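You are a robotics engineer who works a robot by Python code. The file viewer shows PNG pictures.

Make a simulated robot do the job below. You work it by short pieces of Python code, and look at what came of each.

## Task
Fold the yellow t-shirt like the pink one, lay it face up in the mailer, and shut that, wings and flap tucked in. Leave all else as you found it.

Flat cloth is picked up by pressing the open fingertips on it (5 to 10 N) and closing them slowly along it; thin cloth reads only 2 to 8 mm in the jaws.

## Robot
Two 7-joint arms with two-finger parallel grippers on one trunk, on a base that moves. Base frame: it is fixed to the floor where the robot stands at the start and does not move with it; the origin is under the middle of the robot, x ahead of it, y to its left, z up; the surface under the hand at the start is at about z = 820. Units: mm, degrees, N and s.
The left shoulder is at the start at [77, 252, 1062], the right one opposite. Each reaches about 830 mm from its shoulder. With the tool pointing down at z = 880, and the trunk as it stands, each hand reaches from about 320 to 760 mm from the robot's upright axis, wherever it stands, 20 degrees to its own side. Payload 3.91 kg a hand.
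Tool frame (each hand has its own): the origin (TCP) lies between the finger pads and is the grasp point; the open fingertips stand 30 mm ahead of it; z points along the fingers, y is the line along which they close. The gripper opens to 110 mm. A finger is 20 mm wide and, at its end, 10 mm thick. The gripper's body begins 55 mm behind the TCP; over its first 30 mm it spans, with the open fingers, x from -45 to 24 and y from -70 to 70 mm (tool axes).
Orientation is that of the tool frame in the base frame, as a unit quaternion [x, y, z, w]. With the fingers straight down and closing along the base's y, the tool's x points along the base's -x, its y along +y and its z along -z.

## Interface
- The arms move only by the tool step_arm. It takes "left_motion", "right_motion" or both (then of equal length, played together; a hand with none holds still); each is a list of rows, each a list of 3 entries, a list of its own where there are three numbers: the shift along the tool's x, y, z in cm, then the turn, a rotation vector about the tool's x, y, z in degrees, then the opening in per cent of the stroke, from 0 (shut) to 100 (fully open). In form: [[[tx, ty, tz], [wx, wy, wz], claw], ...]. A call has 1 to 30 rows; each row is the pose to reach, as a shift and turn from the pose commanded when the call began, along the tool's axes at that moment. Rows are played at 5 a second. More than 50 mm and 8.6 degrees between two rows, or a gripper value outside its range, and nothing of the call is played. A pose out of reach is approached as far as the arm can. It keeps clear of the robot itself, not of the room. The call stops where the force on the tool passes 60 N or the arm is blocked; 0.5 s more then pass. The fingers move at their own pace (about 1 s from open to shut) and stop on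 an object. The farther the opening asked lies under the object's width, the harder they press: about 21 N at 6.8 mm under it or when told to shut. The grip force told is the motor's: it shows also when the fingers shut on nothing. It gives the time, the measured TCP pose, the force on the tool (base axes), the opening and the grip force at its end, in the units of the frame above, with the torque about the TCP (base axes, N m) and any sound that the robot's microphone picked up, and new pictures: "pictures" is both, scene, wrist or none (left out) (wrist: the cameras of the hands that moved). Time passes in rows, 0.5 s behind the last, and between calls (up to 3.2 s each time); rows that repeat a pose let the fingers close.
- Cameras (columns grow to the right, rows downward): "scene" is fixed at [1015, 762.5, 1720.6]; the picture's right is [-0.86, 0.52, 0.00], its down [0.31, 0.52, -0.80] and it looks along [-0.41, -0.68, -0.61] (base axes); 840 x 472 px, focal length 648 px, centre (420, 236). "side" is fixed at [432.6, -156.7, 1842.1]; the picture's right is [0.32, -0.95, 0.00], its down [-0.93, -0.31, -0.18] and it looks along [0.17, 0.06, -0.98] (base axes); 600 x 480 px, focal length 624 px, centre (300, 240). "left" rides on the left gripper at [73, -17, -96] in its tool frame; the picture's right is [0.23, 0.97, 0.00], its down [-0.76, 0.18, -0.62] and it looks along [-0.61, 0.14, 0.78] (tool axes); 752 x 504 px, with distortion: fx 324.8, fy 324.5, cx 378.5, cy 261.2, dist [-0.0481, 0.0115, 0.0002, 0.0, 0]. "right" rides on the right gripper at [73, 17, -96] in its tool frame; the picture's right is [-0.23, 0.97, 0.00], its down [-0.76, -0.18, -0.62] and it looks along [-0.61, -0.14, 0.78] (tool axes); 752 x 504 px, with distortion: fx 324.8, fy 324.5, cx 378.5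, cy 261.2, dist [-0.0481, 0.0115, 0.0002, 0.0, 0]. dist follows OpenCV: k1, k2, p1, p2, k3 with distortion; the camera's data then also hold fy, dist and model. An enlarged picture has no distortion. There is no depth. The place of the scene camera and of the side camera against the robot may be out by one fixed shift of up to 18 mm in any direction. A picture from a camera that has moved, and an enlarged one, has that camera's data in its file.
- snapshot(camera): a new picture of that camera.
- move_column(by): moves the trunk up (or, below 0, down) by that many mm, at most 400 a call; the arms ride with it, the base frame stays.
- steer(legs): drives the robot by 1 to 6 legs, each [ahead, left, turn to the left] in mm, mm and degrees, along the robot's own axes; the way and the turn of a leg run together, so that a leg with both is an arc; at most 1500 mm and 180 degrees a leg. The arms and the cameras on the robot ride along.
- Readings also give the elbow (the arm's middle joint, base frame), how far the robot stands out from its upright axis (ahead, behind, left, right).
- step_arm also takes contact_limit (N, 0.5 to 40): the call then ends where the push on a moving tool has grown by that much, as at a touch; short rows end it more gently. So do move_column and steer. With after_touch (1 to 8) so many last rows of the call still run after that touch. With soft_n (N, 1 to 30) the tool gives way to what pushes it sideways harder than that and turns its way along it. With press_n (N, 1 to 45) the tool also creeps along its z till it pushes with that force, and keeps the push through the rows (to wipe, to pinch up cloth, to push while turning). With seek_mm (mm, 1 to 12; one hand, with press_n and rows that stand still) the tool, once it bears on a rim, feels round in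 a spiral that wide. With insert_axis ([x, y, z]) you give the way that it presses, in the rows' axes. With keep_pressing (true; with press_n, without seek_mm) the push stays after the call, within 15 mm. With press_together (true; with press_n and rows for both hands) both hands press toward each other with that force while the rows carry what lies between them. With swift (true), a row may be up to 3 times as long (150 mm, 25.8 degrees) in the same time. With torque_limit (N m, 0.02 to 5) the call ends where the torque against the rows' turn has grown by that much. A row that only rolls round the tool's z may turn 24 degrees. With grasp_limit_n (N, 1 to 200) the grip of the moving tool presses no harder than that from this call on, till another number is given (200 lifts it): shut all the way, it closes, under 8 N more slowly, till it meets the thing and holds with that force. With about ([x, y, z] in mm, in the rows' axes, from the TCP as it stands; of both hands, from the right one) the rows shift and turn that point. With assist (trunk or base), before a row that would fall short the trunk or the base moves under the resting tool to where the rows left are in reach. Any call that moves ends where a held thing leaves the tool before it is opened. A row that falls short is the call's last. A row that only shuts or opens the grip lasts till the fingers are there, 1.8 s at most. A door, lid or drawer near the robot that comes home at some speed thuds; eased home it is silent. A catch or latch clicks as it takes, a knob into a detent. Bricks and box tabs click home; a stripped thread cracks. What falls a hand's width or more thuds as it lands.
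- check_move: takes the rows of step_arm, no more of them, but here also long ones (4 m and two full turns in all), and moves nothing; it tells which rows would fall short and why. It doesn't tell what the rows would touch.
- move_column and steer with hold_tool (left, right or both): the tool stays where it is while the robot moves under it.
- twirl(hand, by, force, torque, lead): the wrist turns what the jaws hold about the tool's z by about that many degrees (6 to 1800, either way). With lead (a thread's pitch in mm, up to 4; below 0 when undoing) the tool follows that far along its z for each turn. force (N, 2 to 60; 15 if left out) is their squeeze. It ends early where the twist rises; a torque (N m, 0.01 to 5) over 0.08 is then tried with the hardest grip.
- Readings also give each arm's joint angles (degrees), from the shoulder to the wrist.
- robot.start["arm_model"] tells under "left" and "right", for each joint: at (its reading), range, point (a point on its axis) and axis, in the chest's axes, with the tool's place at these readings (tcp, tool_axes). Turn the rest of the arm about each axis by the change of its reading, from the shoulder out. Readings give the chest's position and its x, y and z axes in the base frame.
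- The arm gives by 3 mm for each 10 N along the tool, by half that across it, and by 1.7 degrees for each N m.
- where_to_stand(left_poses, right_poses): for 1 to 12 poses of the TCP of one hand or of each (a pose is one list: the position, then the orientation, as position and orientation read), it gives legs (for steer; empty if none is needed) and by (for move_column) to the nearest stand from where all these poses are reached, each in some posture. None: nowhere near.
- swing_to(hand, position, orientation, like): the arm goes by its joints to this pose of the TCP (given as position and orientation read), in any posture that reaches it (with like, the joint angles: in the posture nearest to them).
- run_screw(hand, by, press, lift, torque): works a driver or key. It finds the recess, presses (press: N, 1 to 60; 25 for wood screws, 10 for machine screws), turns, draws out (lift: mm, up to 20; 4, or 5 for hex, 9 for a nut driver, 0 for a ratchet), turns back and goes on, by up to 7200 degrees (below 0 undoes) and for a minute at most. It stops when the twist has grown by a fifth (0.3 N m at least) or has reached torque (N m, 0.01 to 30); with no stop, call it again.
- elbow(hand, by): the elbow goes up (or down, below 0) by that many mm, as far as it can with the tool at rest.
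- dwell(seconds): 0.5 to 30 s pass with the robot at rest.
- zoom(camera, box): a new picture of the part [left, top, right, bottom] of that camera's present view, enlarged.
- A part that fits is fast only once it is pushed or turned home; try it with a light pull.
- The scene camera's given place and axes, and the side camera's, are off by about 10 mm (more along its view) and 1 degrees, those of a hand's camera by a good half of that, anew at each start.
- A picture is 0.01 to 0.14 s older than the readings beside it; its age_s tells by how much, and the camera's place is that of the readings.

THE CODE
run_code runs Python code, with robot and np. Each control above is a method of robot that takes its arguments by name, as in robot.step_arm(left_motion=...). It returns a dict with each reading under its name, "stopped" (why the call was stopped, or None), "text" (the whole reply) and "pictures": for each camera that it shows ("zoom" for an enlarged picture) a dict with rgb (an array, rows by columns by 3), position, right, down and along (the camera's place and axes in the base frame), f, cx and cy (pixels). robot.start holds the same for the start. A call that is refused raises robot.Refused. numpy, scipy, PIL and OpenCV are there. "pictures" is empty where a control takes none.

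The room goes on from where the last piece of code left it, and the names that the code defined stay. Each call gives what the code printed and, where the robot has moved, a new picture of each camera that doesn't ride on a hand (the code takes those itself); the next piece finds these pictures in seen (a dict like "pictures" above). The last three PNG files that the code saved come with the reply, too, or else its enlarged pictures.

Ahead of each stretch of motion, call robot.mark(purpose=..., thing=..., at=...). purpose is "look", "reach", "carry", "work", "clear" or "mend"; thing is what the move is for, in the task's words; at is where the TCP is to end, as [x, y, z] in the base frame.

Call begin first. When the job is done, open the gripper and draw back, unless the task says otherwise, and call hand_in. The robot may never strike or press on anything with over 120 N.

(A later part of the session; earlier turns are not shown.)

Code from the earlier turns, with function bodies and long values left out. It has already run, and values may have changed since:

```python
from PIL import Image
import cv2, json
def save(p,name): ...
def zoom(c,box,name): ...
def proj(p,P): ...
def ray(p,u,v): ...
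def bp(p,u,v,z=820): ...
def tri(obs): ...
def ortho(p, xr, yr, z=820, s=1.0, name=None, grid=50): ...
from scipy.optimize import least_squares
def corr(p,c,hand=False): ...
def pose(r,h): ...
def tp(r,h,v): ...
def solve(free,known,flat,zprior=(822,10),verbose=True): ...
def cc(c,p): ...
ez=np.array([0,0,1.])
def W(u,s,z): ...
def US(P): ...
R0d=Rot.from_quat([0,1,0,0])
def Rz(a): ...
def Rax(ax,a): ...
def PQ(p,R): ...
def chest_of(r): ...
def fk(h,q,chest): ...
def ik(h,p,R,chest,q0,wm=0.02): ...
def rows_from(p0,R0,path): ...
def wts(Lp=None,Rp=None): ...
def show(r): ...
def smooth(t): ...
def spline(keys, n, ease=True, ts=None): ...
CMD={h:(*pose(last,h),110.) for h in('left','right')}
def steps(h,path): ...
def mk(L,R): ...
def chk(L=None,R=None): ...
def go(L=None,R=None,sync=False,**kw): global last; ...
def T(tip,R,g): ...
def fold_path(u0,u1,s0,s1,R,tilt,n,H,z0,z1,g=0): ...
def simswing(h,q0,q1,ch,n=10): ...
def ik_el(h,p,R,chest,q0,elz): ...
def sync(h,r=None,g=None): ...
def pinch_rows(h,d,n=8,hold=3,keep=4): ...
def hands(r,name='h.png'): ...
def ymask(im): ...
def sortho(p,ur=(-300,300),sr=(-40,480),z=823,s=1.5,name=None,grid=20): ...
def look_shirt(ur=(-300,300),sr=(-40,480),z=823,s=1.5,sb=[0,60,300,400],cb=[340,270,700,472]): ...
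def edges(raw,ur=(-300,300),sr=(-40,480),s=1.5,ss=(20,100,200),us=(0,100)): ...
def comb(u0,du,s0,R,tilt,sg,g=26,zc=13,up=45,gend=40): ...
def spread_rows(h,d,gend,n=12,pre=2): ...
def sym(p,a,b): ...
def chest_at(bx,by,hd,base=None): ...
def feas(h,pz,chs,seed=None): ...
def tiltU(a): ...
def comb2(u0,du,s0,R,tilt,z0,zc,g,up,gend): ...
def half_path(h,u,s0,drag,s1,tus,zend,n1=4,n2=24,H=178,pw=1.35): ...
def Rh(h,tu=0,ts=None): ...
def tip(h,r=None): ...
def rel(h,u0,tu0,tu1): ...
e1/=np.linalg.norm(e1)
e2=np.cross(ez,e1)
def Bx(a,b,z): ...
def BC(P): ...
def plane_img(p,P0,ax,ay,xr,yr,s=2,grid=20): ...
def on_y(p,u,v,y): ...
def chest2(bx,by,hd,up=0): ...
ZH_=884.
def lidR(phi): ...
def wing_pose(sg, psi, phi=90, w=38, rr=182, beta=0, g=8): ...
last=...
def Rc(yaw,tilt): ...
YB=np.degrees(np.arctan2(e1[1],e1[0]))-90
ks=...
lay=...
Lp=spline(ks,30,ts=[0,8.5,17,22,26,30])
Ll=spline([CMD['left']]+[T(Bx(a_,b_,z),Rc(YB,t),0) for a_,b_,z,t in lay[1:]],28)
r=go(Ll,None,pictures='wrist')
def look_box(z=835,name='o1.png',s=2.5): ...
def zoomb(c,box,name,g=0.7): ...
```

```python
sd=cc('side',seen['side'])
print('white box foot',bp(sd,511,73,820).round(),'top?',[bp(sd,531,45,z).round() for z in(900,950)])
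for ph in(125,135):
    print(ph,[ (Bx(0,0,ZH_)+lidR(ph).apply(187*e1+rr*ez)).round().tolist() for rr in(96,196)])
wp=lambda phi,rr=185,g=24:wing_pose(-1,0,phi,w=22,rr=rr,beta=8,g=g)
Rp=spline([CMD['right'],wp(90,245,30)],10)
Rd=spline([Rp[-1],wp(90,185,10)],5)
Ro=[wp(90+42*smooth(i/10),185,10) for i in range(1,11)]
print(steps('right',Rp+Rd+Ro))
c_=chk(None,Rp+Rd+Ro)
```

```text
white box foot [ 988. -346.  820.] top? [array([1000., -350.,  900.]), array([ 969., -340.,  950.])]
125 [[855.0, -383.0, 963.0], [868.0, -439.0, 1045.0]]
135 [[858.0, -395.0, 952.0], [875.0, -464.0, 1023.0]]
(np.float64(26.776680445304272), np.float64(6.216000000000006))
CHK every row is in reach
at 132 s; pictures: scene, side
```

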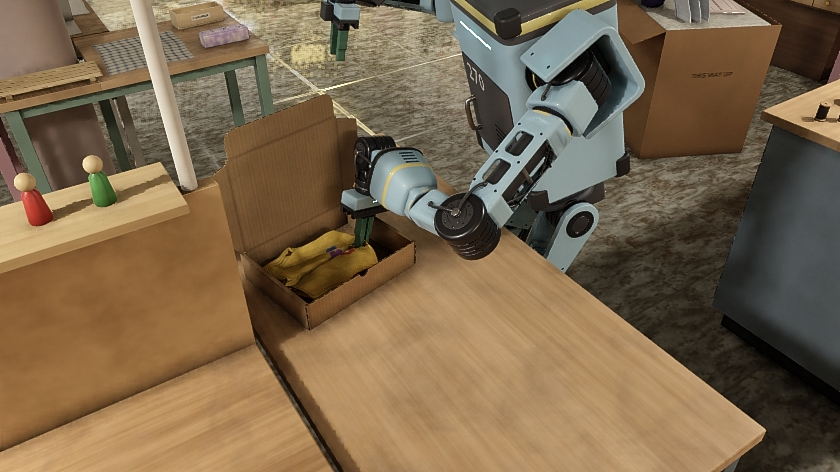

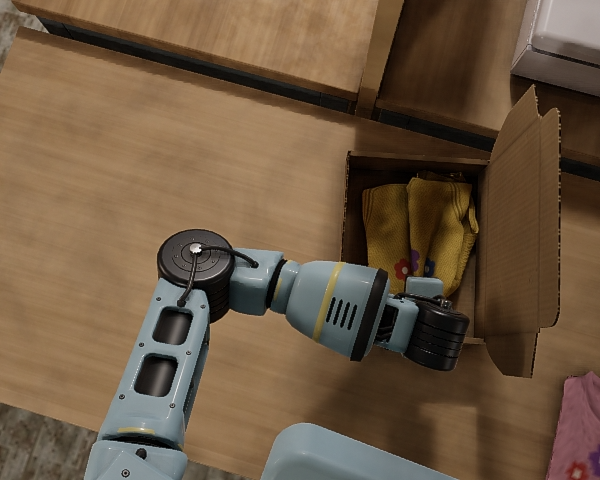

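```python
robot.mark(purpose='mend',thing='mailer lid: lean it back for a two-handed lay-in',at=[float(x) for x in wp(90)[0]])
Lp=spline([CMD['left'],T(Bx(-86,112,832),Rc(YB,-6),0)],10)
r=go(Lp,Rp,pictures='wrist'); hands(r)
HRw=cc('right',r['pictures']['right'])
r=go([CMD['left']]*5,None,press_n=6,keep_pressing=True,sync=True); sync('left'); print(BC(tp(last,'left',[0,0,30])),BC(tp(last,'right',[0,0,30])))
z1=zoomb('scene',[290,40,400,160],'z1.png')
```

```text
left [ 547.1 -288.4  862.7] [0.617 0.785 0.042 0.035] F [0.1, 0.6, 1.3] T [0.02, -0.02, 0.02] w 4.0 g 21.3 q [ 66.  26. -74. 103.  50. -95.   7.] el [ 467.    7. 1044.]
right [ 503.1 -413.6 1159.9] [-0.12   0.99   0.009  0.072] F [-0.3, -0.6, 0.2] T [0.0, 0.01, -0.01] w 30.5 g 0.0 q [110.  21. -77. 108.  93. -99.  61.] el [ 377. -701. 1276.]
t 134.4 stopped None base [114.9, -288.5, -12.7] chest [124.7, -292.3, 1235.7] [0.9455, -0.2151, -0.2446] trunk [-485.0, 30.0] out [475.0, 280.0, 438.0, 407.0]
  | left joints allow a turn about the tool's z of: [190.0, -200.0] / right joints allow a turn about the tool's z of: [110.0, -230.0]
  err left [ 0.6 -1.3  0.9] 0.4
  err right [-2.2 -1.   1.2] 0.3
left [ 546.4 -288.2  857.7] [0.617 0.785 0.042 0.035] F [-0.4, -0.4, 4.9] T [0.01, -0.03, -0.01] w 3.4 g 21.0 q [ 65.  26. -74. 103.  49. -95.   7.] el [ 468.   11. 1045.]
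right [ 502.9 -413.8 1159.8] [-0.12   0.99   0.009  0.073] F [-0.1, 0.1, 0.5] T [0.01, 0.01, 0.01] w 30.5 g 0.1 q [110.  21. -77. 108.  93. -99.  61.] el [ 379. -703. 1273.]
t 135.7 stopped None base [114.9, -288.5, -12.7] chest [124.6, -292.2, 1235.7] [0.9455, -0.2152, -0.2444] trunk [-485.0, 30.0] out [475.0, 280.0, 438.0, 408.0]
  | left joints allow a turn about the tool's z of: [190.0, -210.0]
  err left [-0.1 -1.1 -4.1] 0.4
[-86.20178619 110.80742938 827.8793574 ] [-1.57439606e+02 -5.75932936e-01  1.13012463e+03]
at 136 s; pictures: scene, side, h.png, z1.png
```

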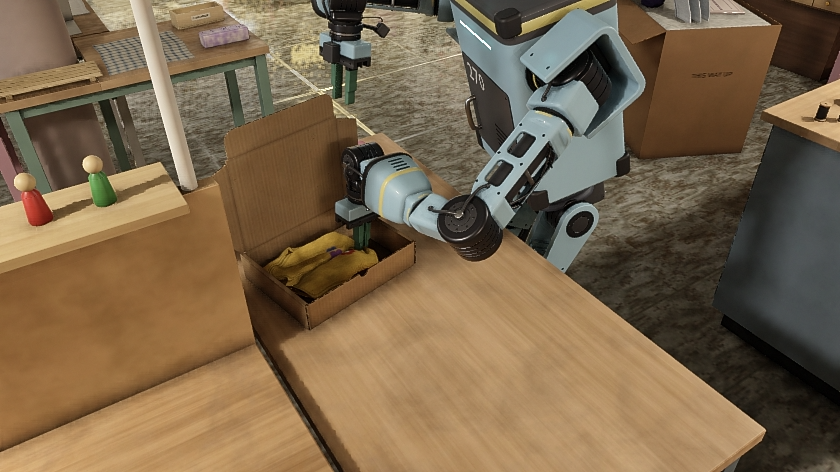

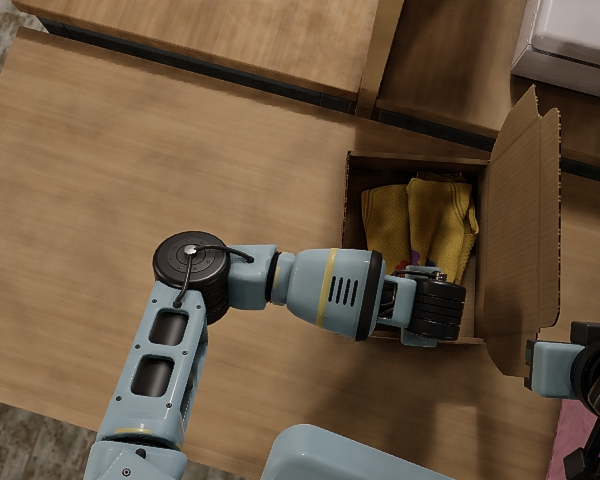

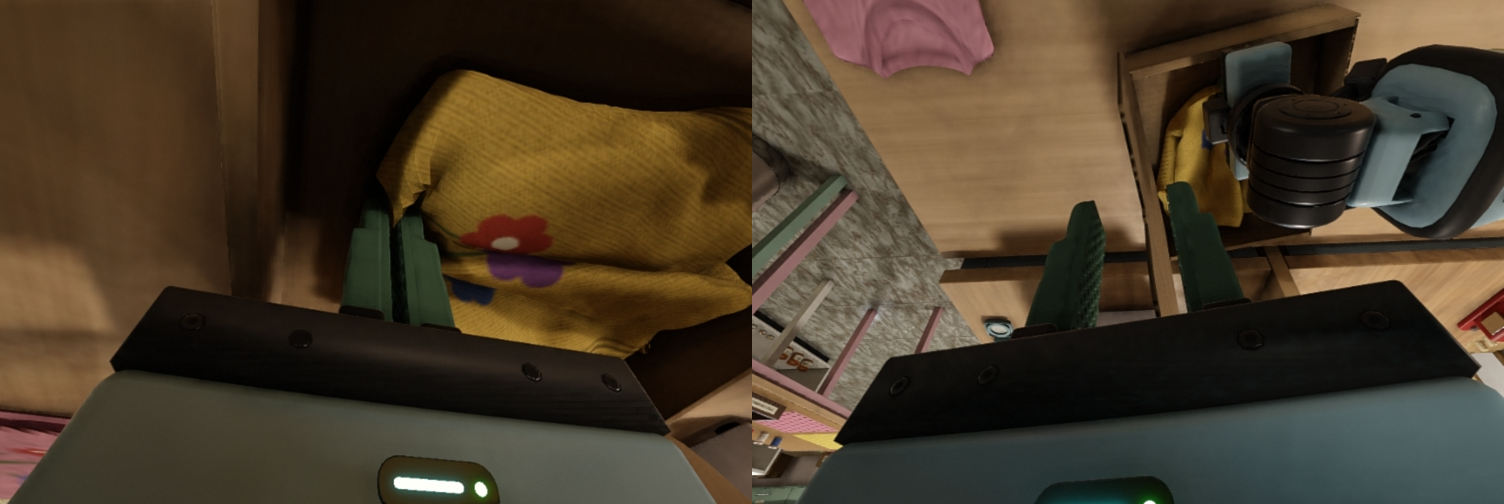

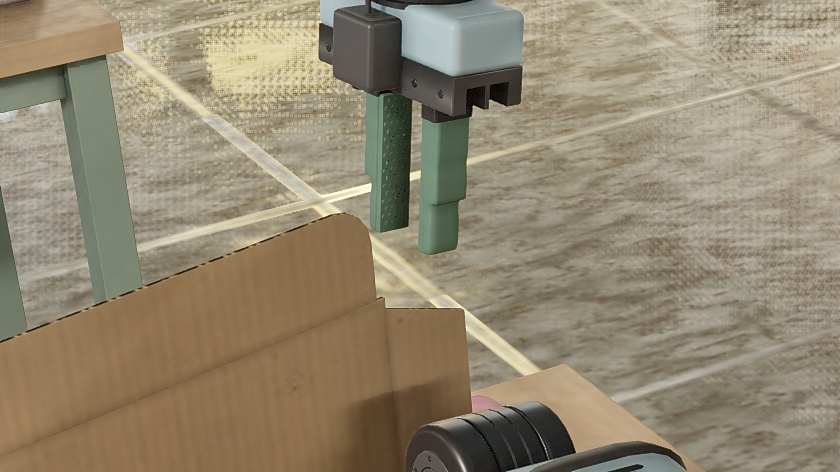

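```python
for uv,z in[((370,112),1080),((385,190),1098),((402,280),1105)]: print(BC(bp(HRw,*uv,z)).round(1))
wp=lambda phi,rr=183,g=24:wing_pose(-1,0,phi,w=30,rr=rr,beta=12,g=g)
Rd=spline([CMD['right'],wp(90,215,28),wp(90,183,12)],6)
Ro=[wp(90+42*(0.5*smooth(i/12)+0.5*i/12),183,12) for i in range(1,13)]
print(steps('right',Rd+Ro))
c_=chk(None,Rd+Ro)
if 'every row' in c_['text']:
    r=go(None,Rd+Ro+[Ro[-1]]*2,pictures='wrist'); hands(r)
```

```text
[-182.4    1.2 1080. ]
[-1.472e+02  3.000e-01  1.098e+03]
[ -79.2   -3.2 1105. ]
(np.float64(16.120276128772502), np.float64(4.350694444444448))
CHK every row is in reach
left [ 546.4 -288.4  857.3] [0.618 0.785 0.044 0.035] F [0.0, -0.2, 5.8] T [0.04, -0.05, -0.01] w 3.7 g 21.0 q [ 65.  26. -74. 103.  49. -95.   7.] el [ 465.    7. 1040.]
right [ 528.1 -554.2 1043.5] [-0.076  0.926  0.365  0.054] F [-1.7, 0.6, 1.1] T [0.01, 0.01, 0.0] w 11.9 g 0.2 q [ 81.  51. -67. 100. 112. -71.  20.] el [ 247. -824. 1148.]
t 139.8 stopped None base [114.9, -288.5, -12.7] chest [122.8, -292.1, 1235.5] [0.9449, -0.2151, -0.2467] trunk [-485.0, 30.0] out [536.0, 280.0, 438.0, 568.0]
  | right joints allow a turn about the tool's z of: [160.0, -190.0]
  err right [-1.6 -1.3  1.7] 0.1
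at 140 s; pictures: scene, side, h.png
```

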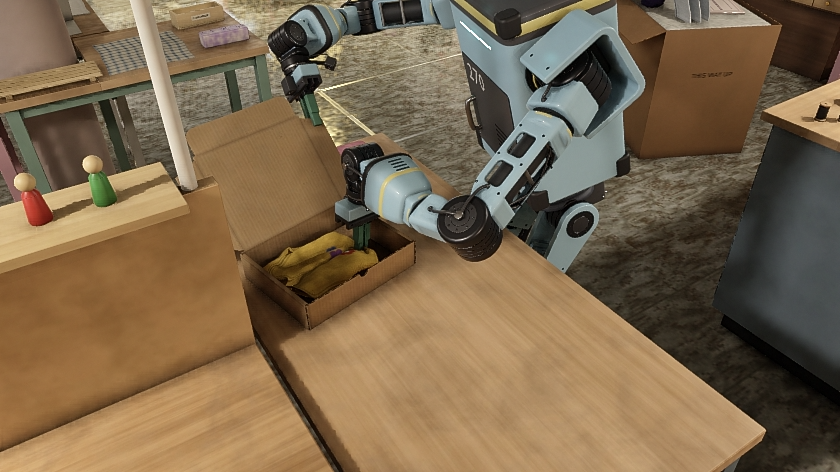

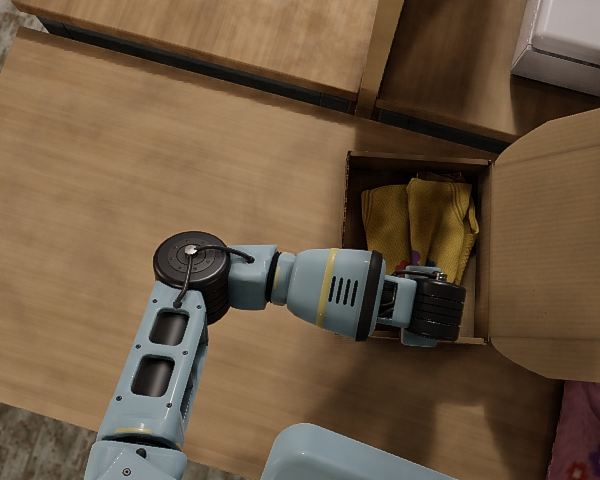

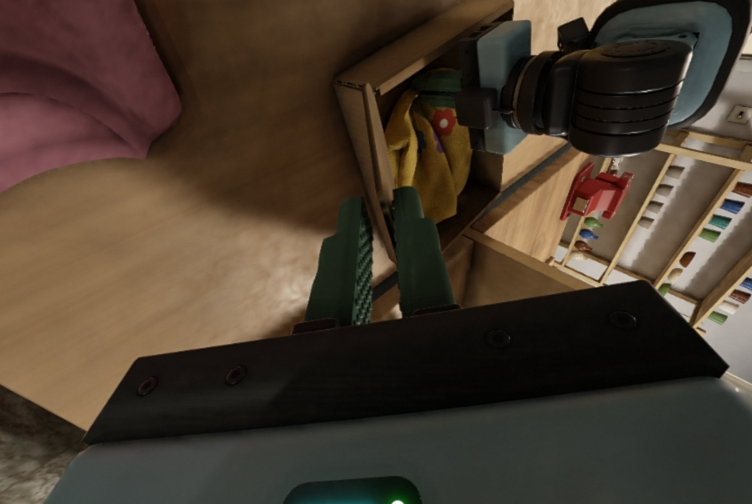

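```python
park=(np.array([430,-610,1165.]),Rax([0,1,0],-10)*Rz(20)*R0d,30)
Rp=spline([CMD['right'],wp(132,205,20),wp(132,235,30),park],22,ts=[0,2.5,6,22])
Lp=spline([CMD['left'],CMD['left']]+[T(Bx(a_,b_,z),Rc(YB,t),0) for a_,b_,z,t in[(-80,112,860,-10),(-50,114,930,-18),(5,116,1020,-22),(40,120,1085,-25),(45,125,1125,-25)]],22,ts=[0,4,7,11,15.5,19,22])
print(steps('left',Lp),steps('right',Rp))
c_=chk(Lp,Rp)
if 'every row' in c_['text']:
    robot.mark(purpose='mend',thing='yellow t-shirt: take it out to refold the top half',at=[520,90,870])
    r=go(Lp,Rp,pictures='wrist'); hands(r)
    z1=zoomb('scene',[170,70,430,345],'z1.png',0.8); z2=zoomb('side',[320,90,600,400],'z2.png',0.8)
```

```text
(np.float64(29.458925139627116), np.float64(2.495867768595046)) (np.float64(11.634488186601681), np.float64(3.583138346277058))
CHK every row is in reach
left [ 663.  -245.3 1150.8] [0.599 0.772 0.17  0.131] F [0.7, 0.2, -0.2] T [0.02, 0.03, 0.01] w 3.6 g 21.0 q [ 111.   32.  -83.  102.   73. -102.    3.] el [ 520.   32. 1270.]
right [ 429.7 -612.4 1164.8] [-0.172  0.981 -0.015  0.087] F [-0.5, -0.5, 0.8] T [0.06, -0.01, 0.01] w 30.0 g 0.0 q [ 107.   58.  -69.  127.   97. -102.   37.] el [ 223. -846. 1253.]
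t 144.7 stopped None base [114.9, -288.5, -12.7] chest [123.0, -292.1, 1236.0] [0.9453, -0.2151, -0.2452] trunk [-485.0, 30.0] out [559.0, 280.0, 470.0, 589.0]
  | left joints allow a turn about the tool's z of: [170.0, -170.0] / right joints allow a turn about the tool's z of: [130.0, -210.0]
  err left [ 1.7  0.  -1.4] 0.6
  err right [-0.3 -2.4 -0.2] 0.2
at 145 s; pictures: scene, side, h.png, z1.png, z2.png
```

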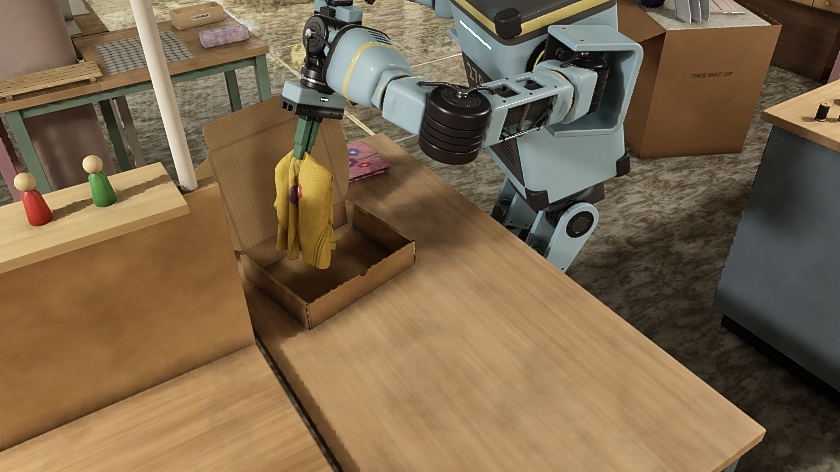

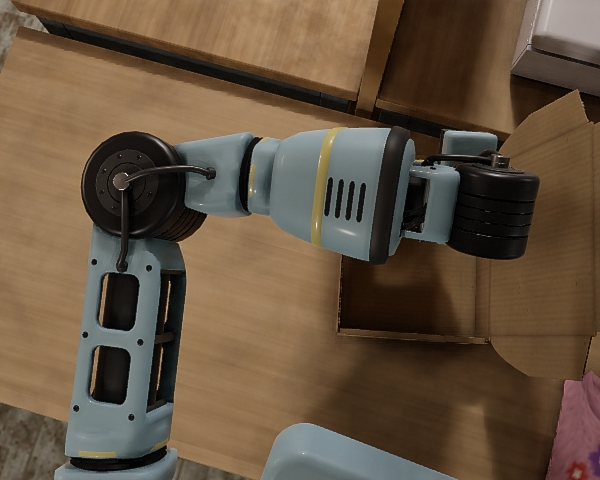

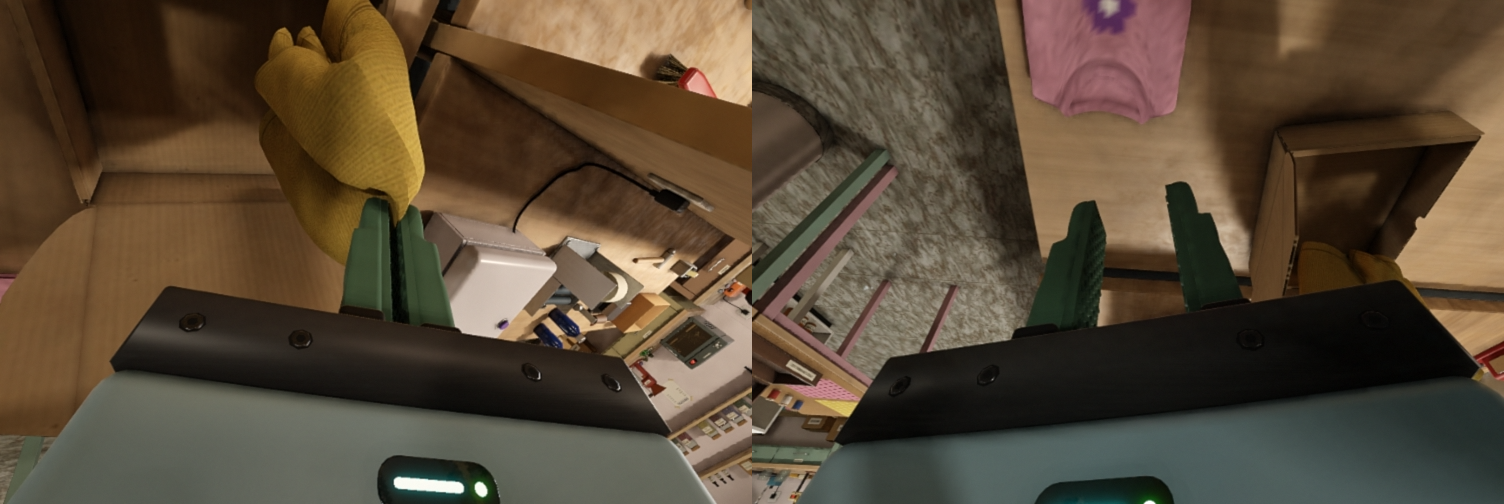

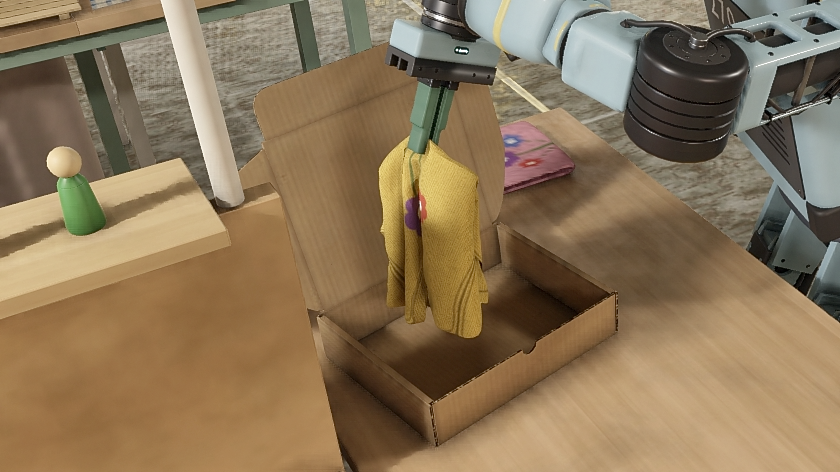

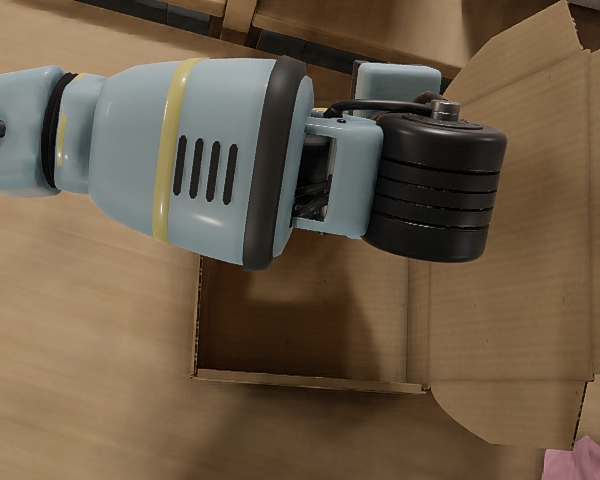

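```python
def drive_to(x,y,h,**kw):
    global last
    bx,by,hd=last['robot x, y, heading']; dth=h-hd
    k=1 if abs(dth)<1e-3 else np.radians(dth/2)/np.sin(np.radians(dth/2))
    v=Rz(-(hd+dth/2)).apply([x-bx,y-by,0])*k
    r=robot.steer(legs=[[float(v[0]),float(v[1]),float(dth)]],**kw); show(r); last=r
    gl,gr=CMD['left'][2],CMD['right'][2]; sync('left',g=gl);sync('right',g=gr); return r
for nm,uv in[('near wing tip',(571,449)),('lid corner',(590,380))]:
    d=ray(z2,*uv); 
    rr=196 if 'wing' in nm else 221
    f=lambda t: np.linalg.norm((BC(z2['position']+t[0]*d)-[0,0,884])[1:])-rr
    t=least_squares(f,[800.]).x[0]; P=BC(z2['position']+t*d); print(nm,P.round(1),np.degrees(np.arctan2(P[2]-884,P[1])).round(1))
print('hinge near',BC(bp(z2,426,391,884)).round(1),'front near',BC(bp(z2,192,378,884)).round(1))
r=drive_to(100,70,0)
r=robot.move_column(by=-60); show(r); last=r; sync('left',g=0);sync('right',g=30)
```

```text
near wing tip [-184.9  -63.2 1069.5] 108.8
lid corner [-132.6  -67.  1094.6] 107.6
hinge near [-141.8   -3.1  884. ] front near [-146.4  223.7  884. ]
left [ 624.1  234.5 1151.1] [0.509 0.833 0.185 0.111] F [-0.3, 0.3, -0.9] T [-0.02, 0.04, -0.03] w 3.6 g 20.9 q [ 111.   32.  -83.  102.   72. -102.    3.] el [ 426.  469. 1272.]
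right [ 478.9 -176.2 1165.9] [-0.28   0.956 -0.004  0.087] F [0.1, 0.3, 0.0] T [-0.01, 0.01, 0.02] w 30.0 g 0.0 q [ 107.   58.  -69.  127.   97. -102.   37.] el [ 330. -452. 1251.]
t 152.0 stopped None base [103.3, 64.5, 0.2] chest [109.0, 67.7, 1237.0] [0.9695, 0.0008, -0.2451] trunk [-485.0, 29.0] out [559.0, 280.0, 470.0, 589.0]
left [ 622.5  233.5 1092.6] [0.51  0.833 0.184 0.111] F [-0.6, 0.3, -0.3] T [0.03, 0.0, -0.04] w 3.6 g 21.2 q [ 110.   31.  -66.  108.   66. -115.    3.] el [ 457.  466. 1151.]
right [ 477.4 -176.6 1106.9] [-0.281  0.956 -0.004  0.089] F [-0.5, 0.8, -0.2] T [0.0, 0.0, 0.0] w 30.0 g 0.0 q [ 101.   53.  -46.  132.   97. -115.   43.] el [ 373. -438. 1135.]
t 153.3 stopped None base [103.3, 64.5, 0.2] chest [139.9, 67.5, 1171.1] [0.9121, 0.0008, -0.4101] trunk [-425.0, 89.0] out [559.0, 281.0, 472.0, 582.0]
at 153 s; pictures: scene, side
```

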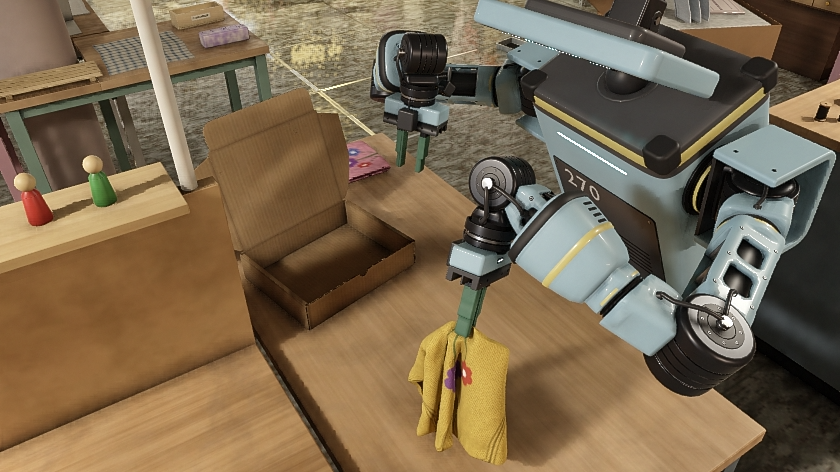

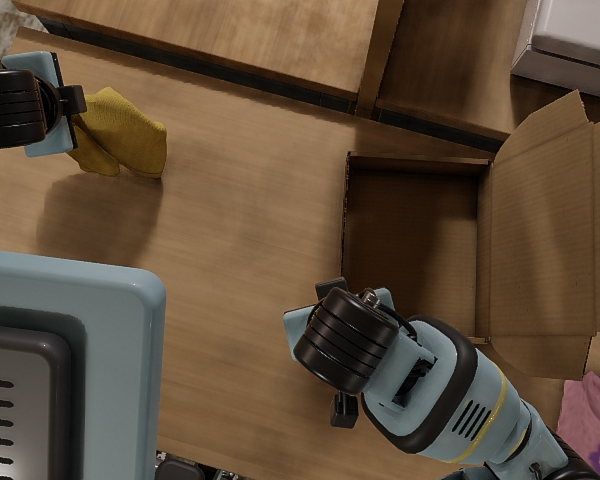

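```python
pts_=[(720,140,1068,-78,-26),(790,85,1058,-90,-28),(775,80,1020,-90,-28),(715,80,950,-90,-26),(655,80,885,-90,-22),(610,80,850,-90,-17),(568,80,838,-90,-12)]
Lp=spline([CMD['left']]+[T([x,y,z],Rc(yw,t),0) for x,y,z,yw,t in pts_],30,ts=[0,4,9,12,17,22,26,30])
print(steps('left',Lp))
c_=chk(Lp,None)
def look_tab(xr=(260,840),yr=(-160,330),z=828,s=1.5,sb=[0,60,360,420],cb=[300,240,660,472]):
    a=cc('side',robot.zoom(camera='side',box=sb)['pictures']['zoom']); b=cc('scene',robot.zoom(camera='scene',box=cb)['pictures']['zoom'])
    Image.fromarray(np.hstack([ortho(a,xr,yr,z,s,grid=20),ortho(b,xr,yr,z,s,grid=20)])).save('o1.png'); return a,b
if 'every row' in c_['text']:
    r=go(Lp,None,pictures='wrist'); hands(r)
    a,b=look_tab(xr=(480,840),yr=(-80,260),s=2.2,sb=[100,90,340,300],cb=[310,300,520,450])
    save(b,'z1.png')
```

```text
(np.float64(25.38752084985036), np.float64(3.336930581004731))
CHK every row is in reach
left [561.4  79.8 866.6] [0.703 0.704 0.076 0.073] F [-0.2, -0.8, 0.9] T [-0.01, -0.09, 0.01] w 3.6 g 20.3 q [ 96.  16. -89. 102.  60. -89.  -4.] el [ 471.  382. 1061.]
right [ 477.9 -175.4 1104.1] [-0.281  0.956 -0.003  0.088] F [-0.7, 0.2, 0.2] T [0.01, 0.0, 0.02] w 30.0 g 0.1 q [ 101.   54.  -46.  132.   97. -115.   43.] el [ 374. -439. 1134.]
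t 162.9 stopped None base [103.3, 64.5, 0.2] chest [138.3, 68.5, 1171.9] [0.913, 0.0008, -0.4079] trunk [-425.0, 89.0] out [505.0, 280.0, 368.0, 582.0]
  | left joints allow a turn about the tool's z of: [170.0, -200.0]
  err left [-0.4 -0.2 -0.7] 0.3
at 163 s; pictures: scene, side, h.png, o1.png, z1.png
```

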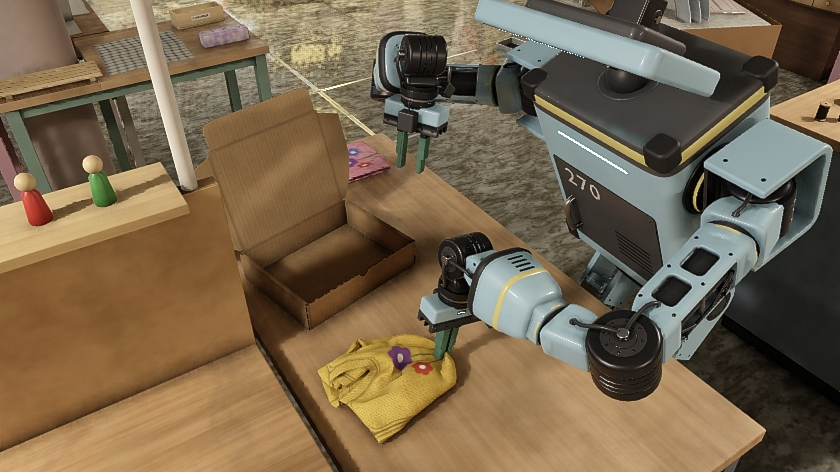

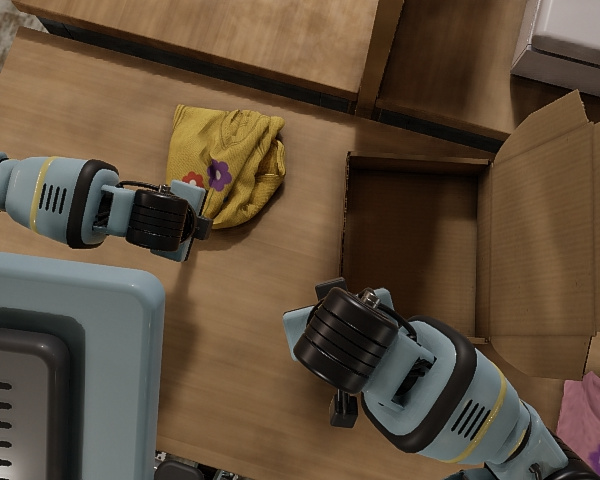

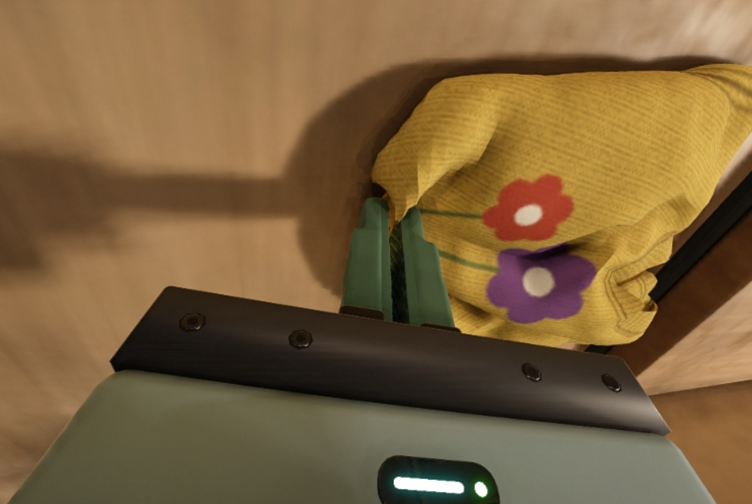

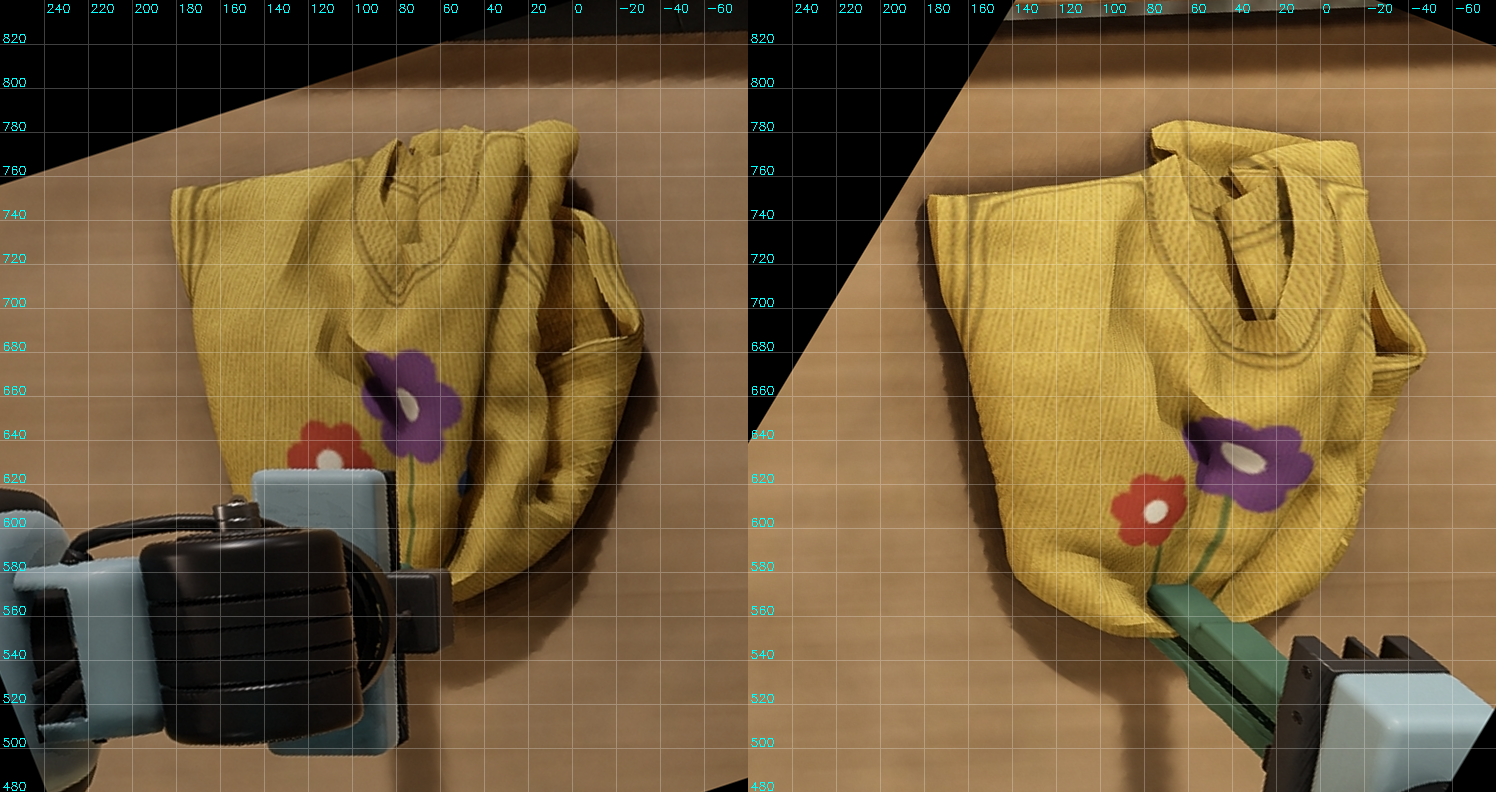

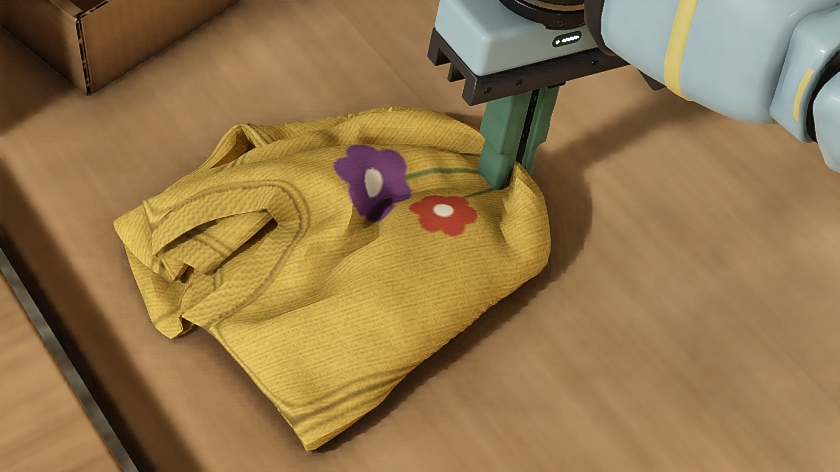

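```python
RLy=Rz(-90)*R0d; RRy=Rz(90)*R0d
ks=[CMD['left'],T([535,84,836],Rc(-90,-8),0),T([500,90,835],Rc(-90,-4),0),T([499,90,835],Rc(-90,-4),26),T([495,92,870],Rc(-90,-2),30),T([560,150,915],RLy,32),T([660,165,905],RLy,32)]
Lp=spline(ks,22,ts=[0,3,6,8,11,16,22],ease=False)
Rp=spline([CMD['right'],(np.array([540,-120,1040.]),Rz(55)*R0d,32),T([650,-20,925],RRy,36)],22)
print(steps('left',Lp),steps('right',Rp))
c_=chk(Lp,Rp)
if 'every row' in c_['text']:
    robot.mark(purpose='mend',thing='yellow t-shirt: take it by both shoulders to shake it out',at=[680,150,852])
    r=go(Lp,Rp,pictures='wrist'); hands(r)
    HL=cc('left',r['pictures']['left']);HR=cc('right',r['pictures']['right'])
    a,b=look_tab(xr=(440,800),yr=(-80,260),s=2.2,sb=[100,90,340,320],cb=[330,290,540,450])
    save(b,'z1.png')
```

```text
(np.float64(25.03702802934132), np.float64(1.3333333333333357)) (np.float64(15.907755069969376), np.float64(3.372175942824954))
CHK every row is in reach
left [659.7 164.9 933.8] [0.706 0.708 0.001 0.002] F [0.1, -0.5, -0.3] T [0.01, 0.01, 0.02] w 31.7 g 0.0 q [102.  21. -78.  80.  78. -95. -32.] el [ 473.  412. 1103.]
right [649.3 -21.3 951.5] [-0.706  0.709  0.003 -0.002] F [0.0, -0.3, -0.6] T [0.0, -0.02, -0.01] w 35.9 g 0.0 q [107.  21. -82.  83.  83. -94. -28.] el [ 478. -276. 1127.]
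t 167.9 stopped None base [103.3, 64.5, 0.2] chest [139.7, 67.6, 1170.0] [0.9122, 0.0008, -0.4098] trunk [-425.0, 89.0] out [616.0, 280.0, 415.0, 413.0]
  | left joints allow a turn about the tool's z of: [140.0, -210.0] / right joints allow a turn about the tool's z of: [200.0, -140.0]
  err left [-0.3 -0.1 -1.2] 0.3
  err right [-0.7 -1.3 -3.5] 0.5
at 168 s; pictures: scene, side, h.png, o1.png, z1.png
```

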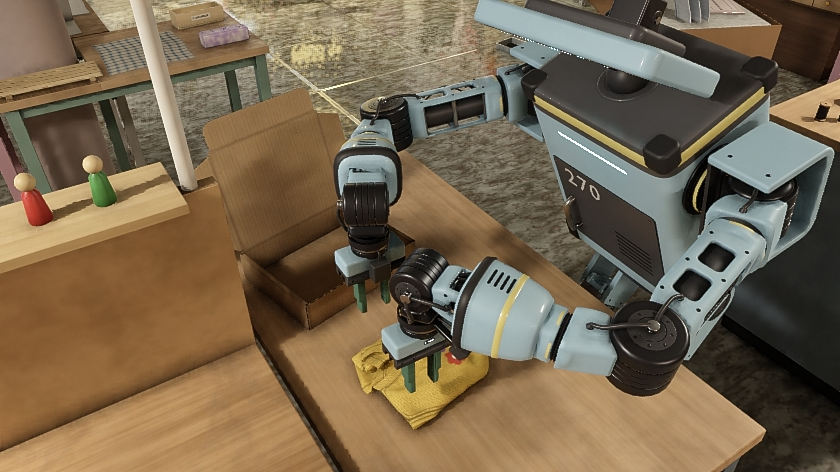

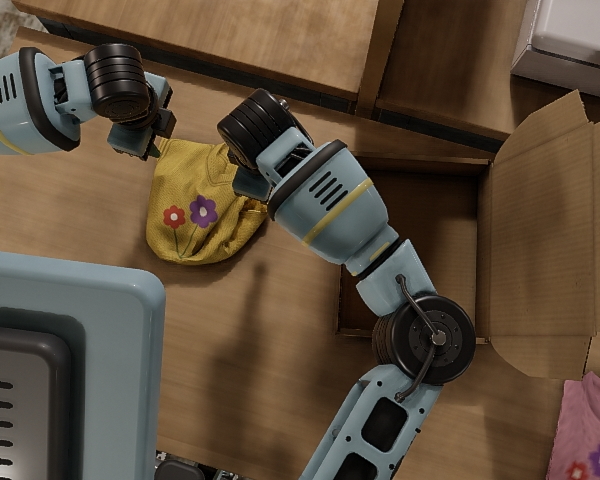

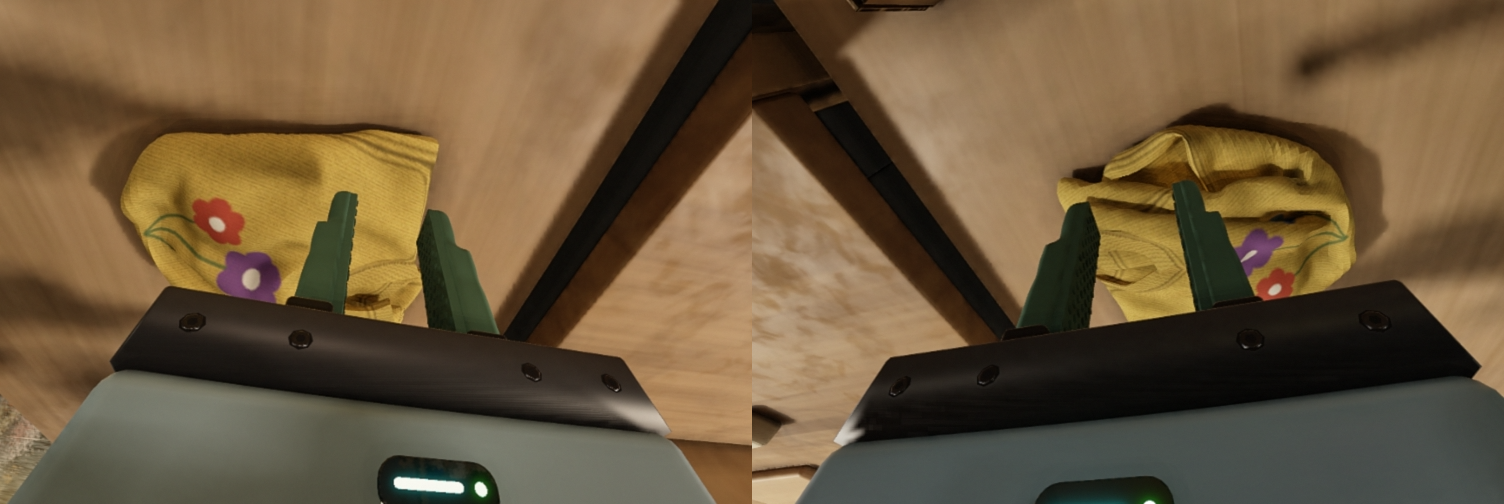

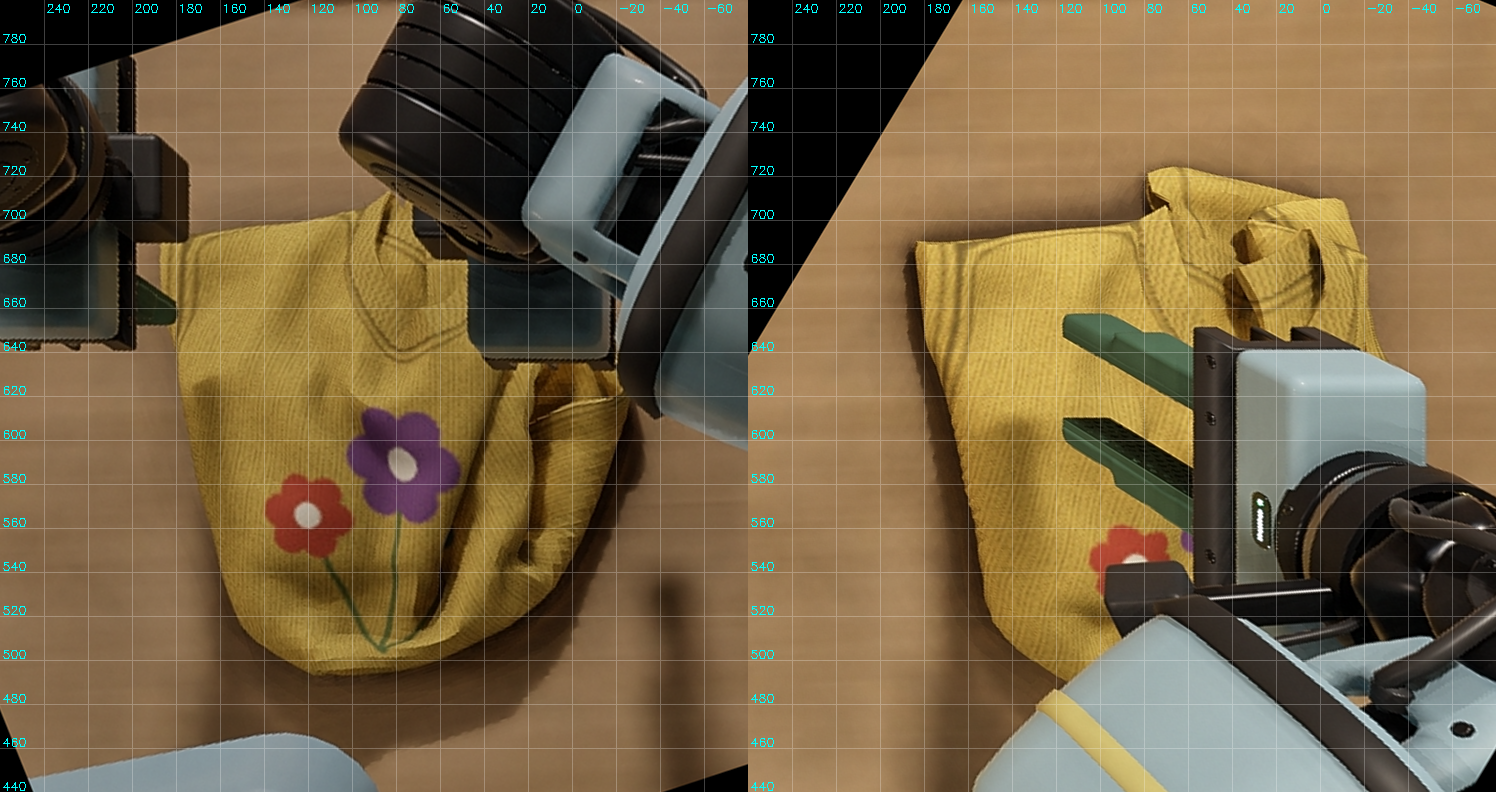

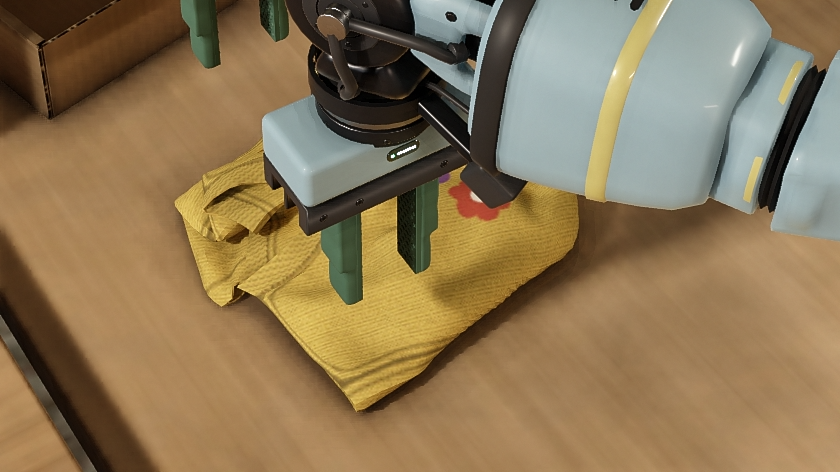

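```python
zr=zoomb('right',[290,105,520,290],'z1.png',0.8); zs=zoomb('scene',[345,335,425,410],'z2.png',0.8); zl=zoomb('left',[300,110,470,330],'z3.png',0.8)
```

```text
at 168 s; pictures: z1.png, z2.png, z3.png
```

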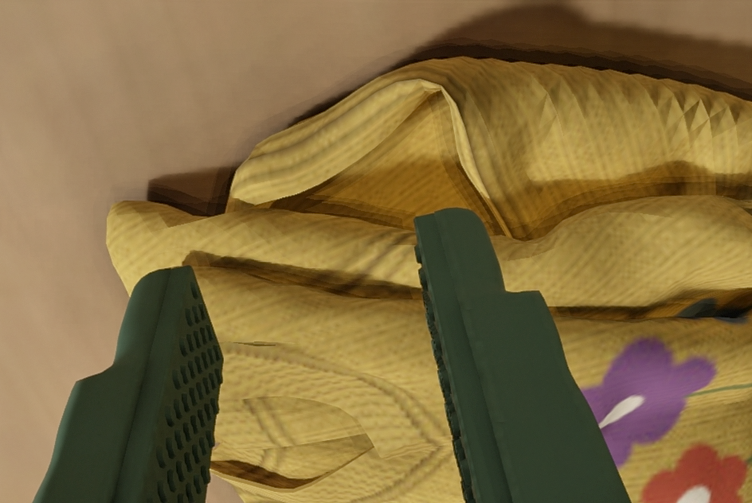

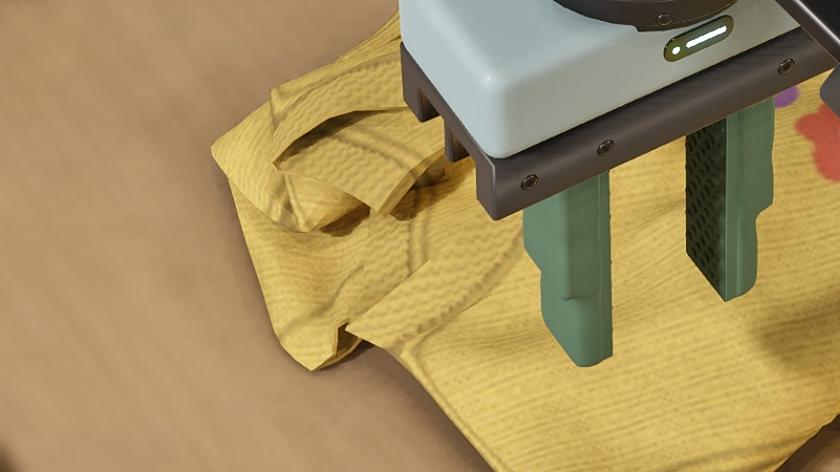

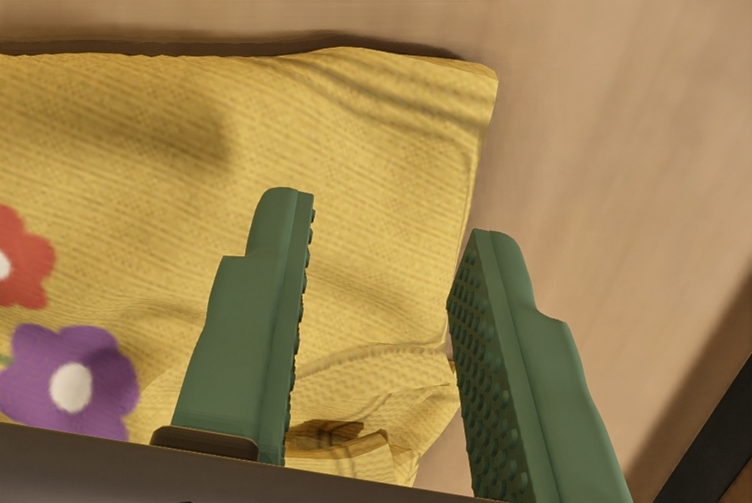

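```python
print([bp(zl,*uv,827).round() for uv in[(497,72),(488,150),(470,230)]])
ex=np.array([1.,0,0]); ey=np.array([0,1.,0])
Lp=spline([CMD['left'],T([670,168,860],RLy,34),T([670,168,832],RLy,34)],6)
r=go(Lp,None)
r=go([CMD['left']]*5,None,press_n=7,sync=True); sync('left')
r=go(pinch_rows('left',-ex,n=6,hold=2,keep=6),None,press_n=7,sync=True,pictures='wrist'); sync('left'); hands(r)
print(tp(last,'left',[0,0,30]))
```

```text
[array([689., 184., 827.]), array([694., 162., 827.]), array([697., 135., 827.])]
left [671.4 169.7 860.7] [0.706 0.708 0.    0.001] F [-0.3, -0.3, 0.9] T [0.0, -0.01, 0.01] w 33.6 g 0.1 q [ 97.  19. -82.  74.  74. -88. -36.] el [ 468.  399. 1073.]
right [649.5 -21.4 951.7] [-0.706  0.709  0.003 -0.002] F [-0.6, 0.6, -0.6] T [0.01, 0.03, 0.0] w 35.9 g 0.1 q [107.  21. -82.  83.  83. -94. -28.] el [ 478. -277. 1124.]
t 169.8 stopped None base [103.3, 64.5, 0.2] chest [139.1, 66.7, 1172.0] [0.913, 0.0008, -0.408] trunk [-425.0, 89.0] out [627.0, 280.0, 405.0, 413.0]
  | left joints allow a turn about the tool's z of: [130.0, -230.0]
  err left [ 1.4  1.7 -1.3] 0.2
left [671.9 168.6 853.4] [ 0.706  0.708 -0.002  0.001] F [0.1, -0.5, 5.4] T [0.02, 0.12, -0.02] w 33.6 g 0.1 q [ 96.  19. -82.  73.  73. -87. -36.] el [ 466.  401. 1065.]
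right [649.1 -21.4 951.6] [-0.706  0.709  0.003 -0.002] F [0.5, -0.5, -0.1] T [0.0, -0.01, -0.02] w 35.9 g 0.1 q [107.  21. -82.  83.  83. -94. -28.] el [ 478. -277. 1124.]
t 171.0 stopped None base [103.3, 64.5, 0.2] chest [138.7, 66.6, 1172.1] [0.9132, 0.0008, -0.4076] trunk [-425.0, 89.0] out [627.0, 280.0, 403.0, 413.0]
  | left joints allow a turn about the tool's z of: [130.0, -250.0]
  err left [ 1.9  0.6 -8.6] 0.3
left [658.3 169.1 854.6] [0.706 0.708 0.    0.002] F [1.4, -0.4, 7.0] T [-0.02, 0.05, 0.01] w 7.2 g 9.2 q [ 96.  20. -82.  78.  73. -87. -34.] el [ 463.  410. 1064.]
right [649.1 -21.5 951.9] [-0.706  0.709  0.002 -0.001] F [-0.1, -0.2, 0.8] T [-0.01, 0.0, -0.01] w 35.9 g 0.1 q [107.  21. -82.  83.  83. -94. -28.] el [ 478. -277. 1124.]
t 177.6 stopped None base [103.3, 64.5, 0.2] chest [138.7, 66.5, 1172.1] [0.9131, 0.0009, -0.4076] trunk [-425.0, 89.0] out [614.0, 280.0, 412.0, 413.0]
  | left joints allow a turn about the tool's z of: [140.0, -230.0]
  err left [0.4 0.5 2.8] 0.3
[658.38498516 169.01525492 824.60024007]
at 178 s; pictures: scene, side, h.png
```

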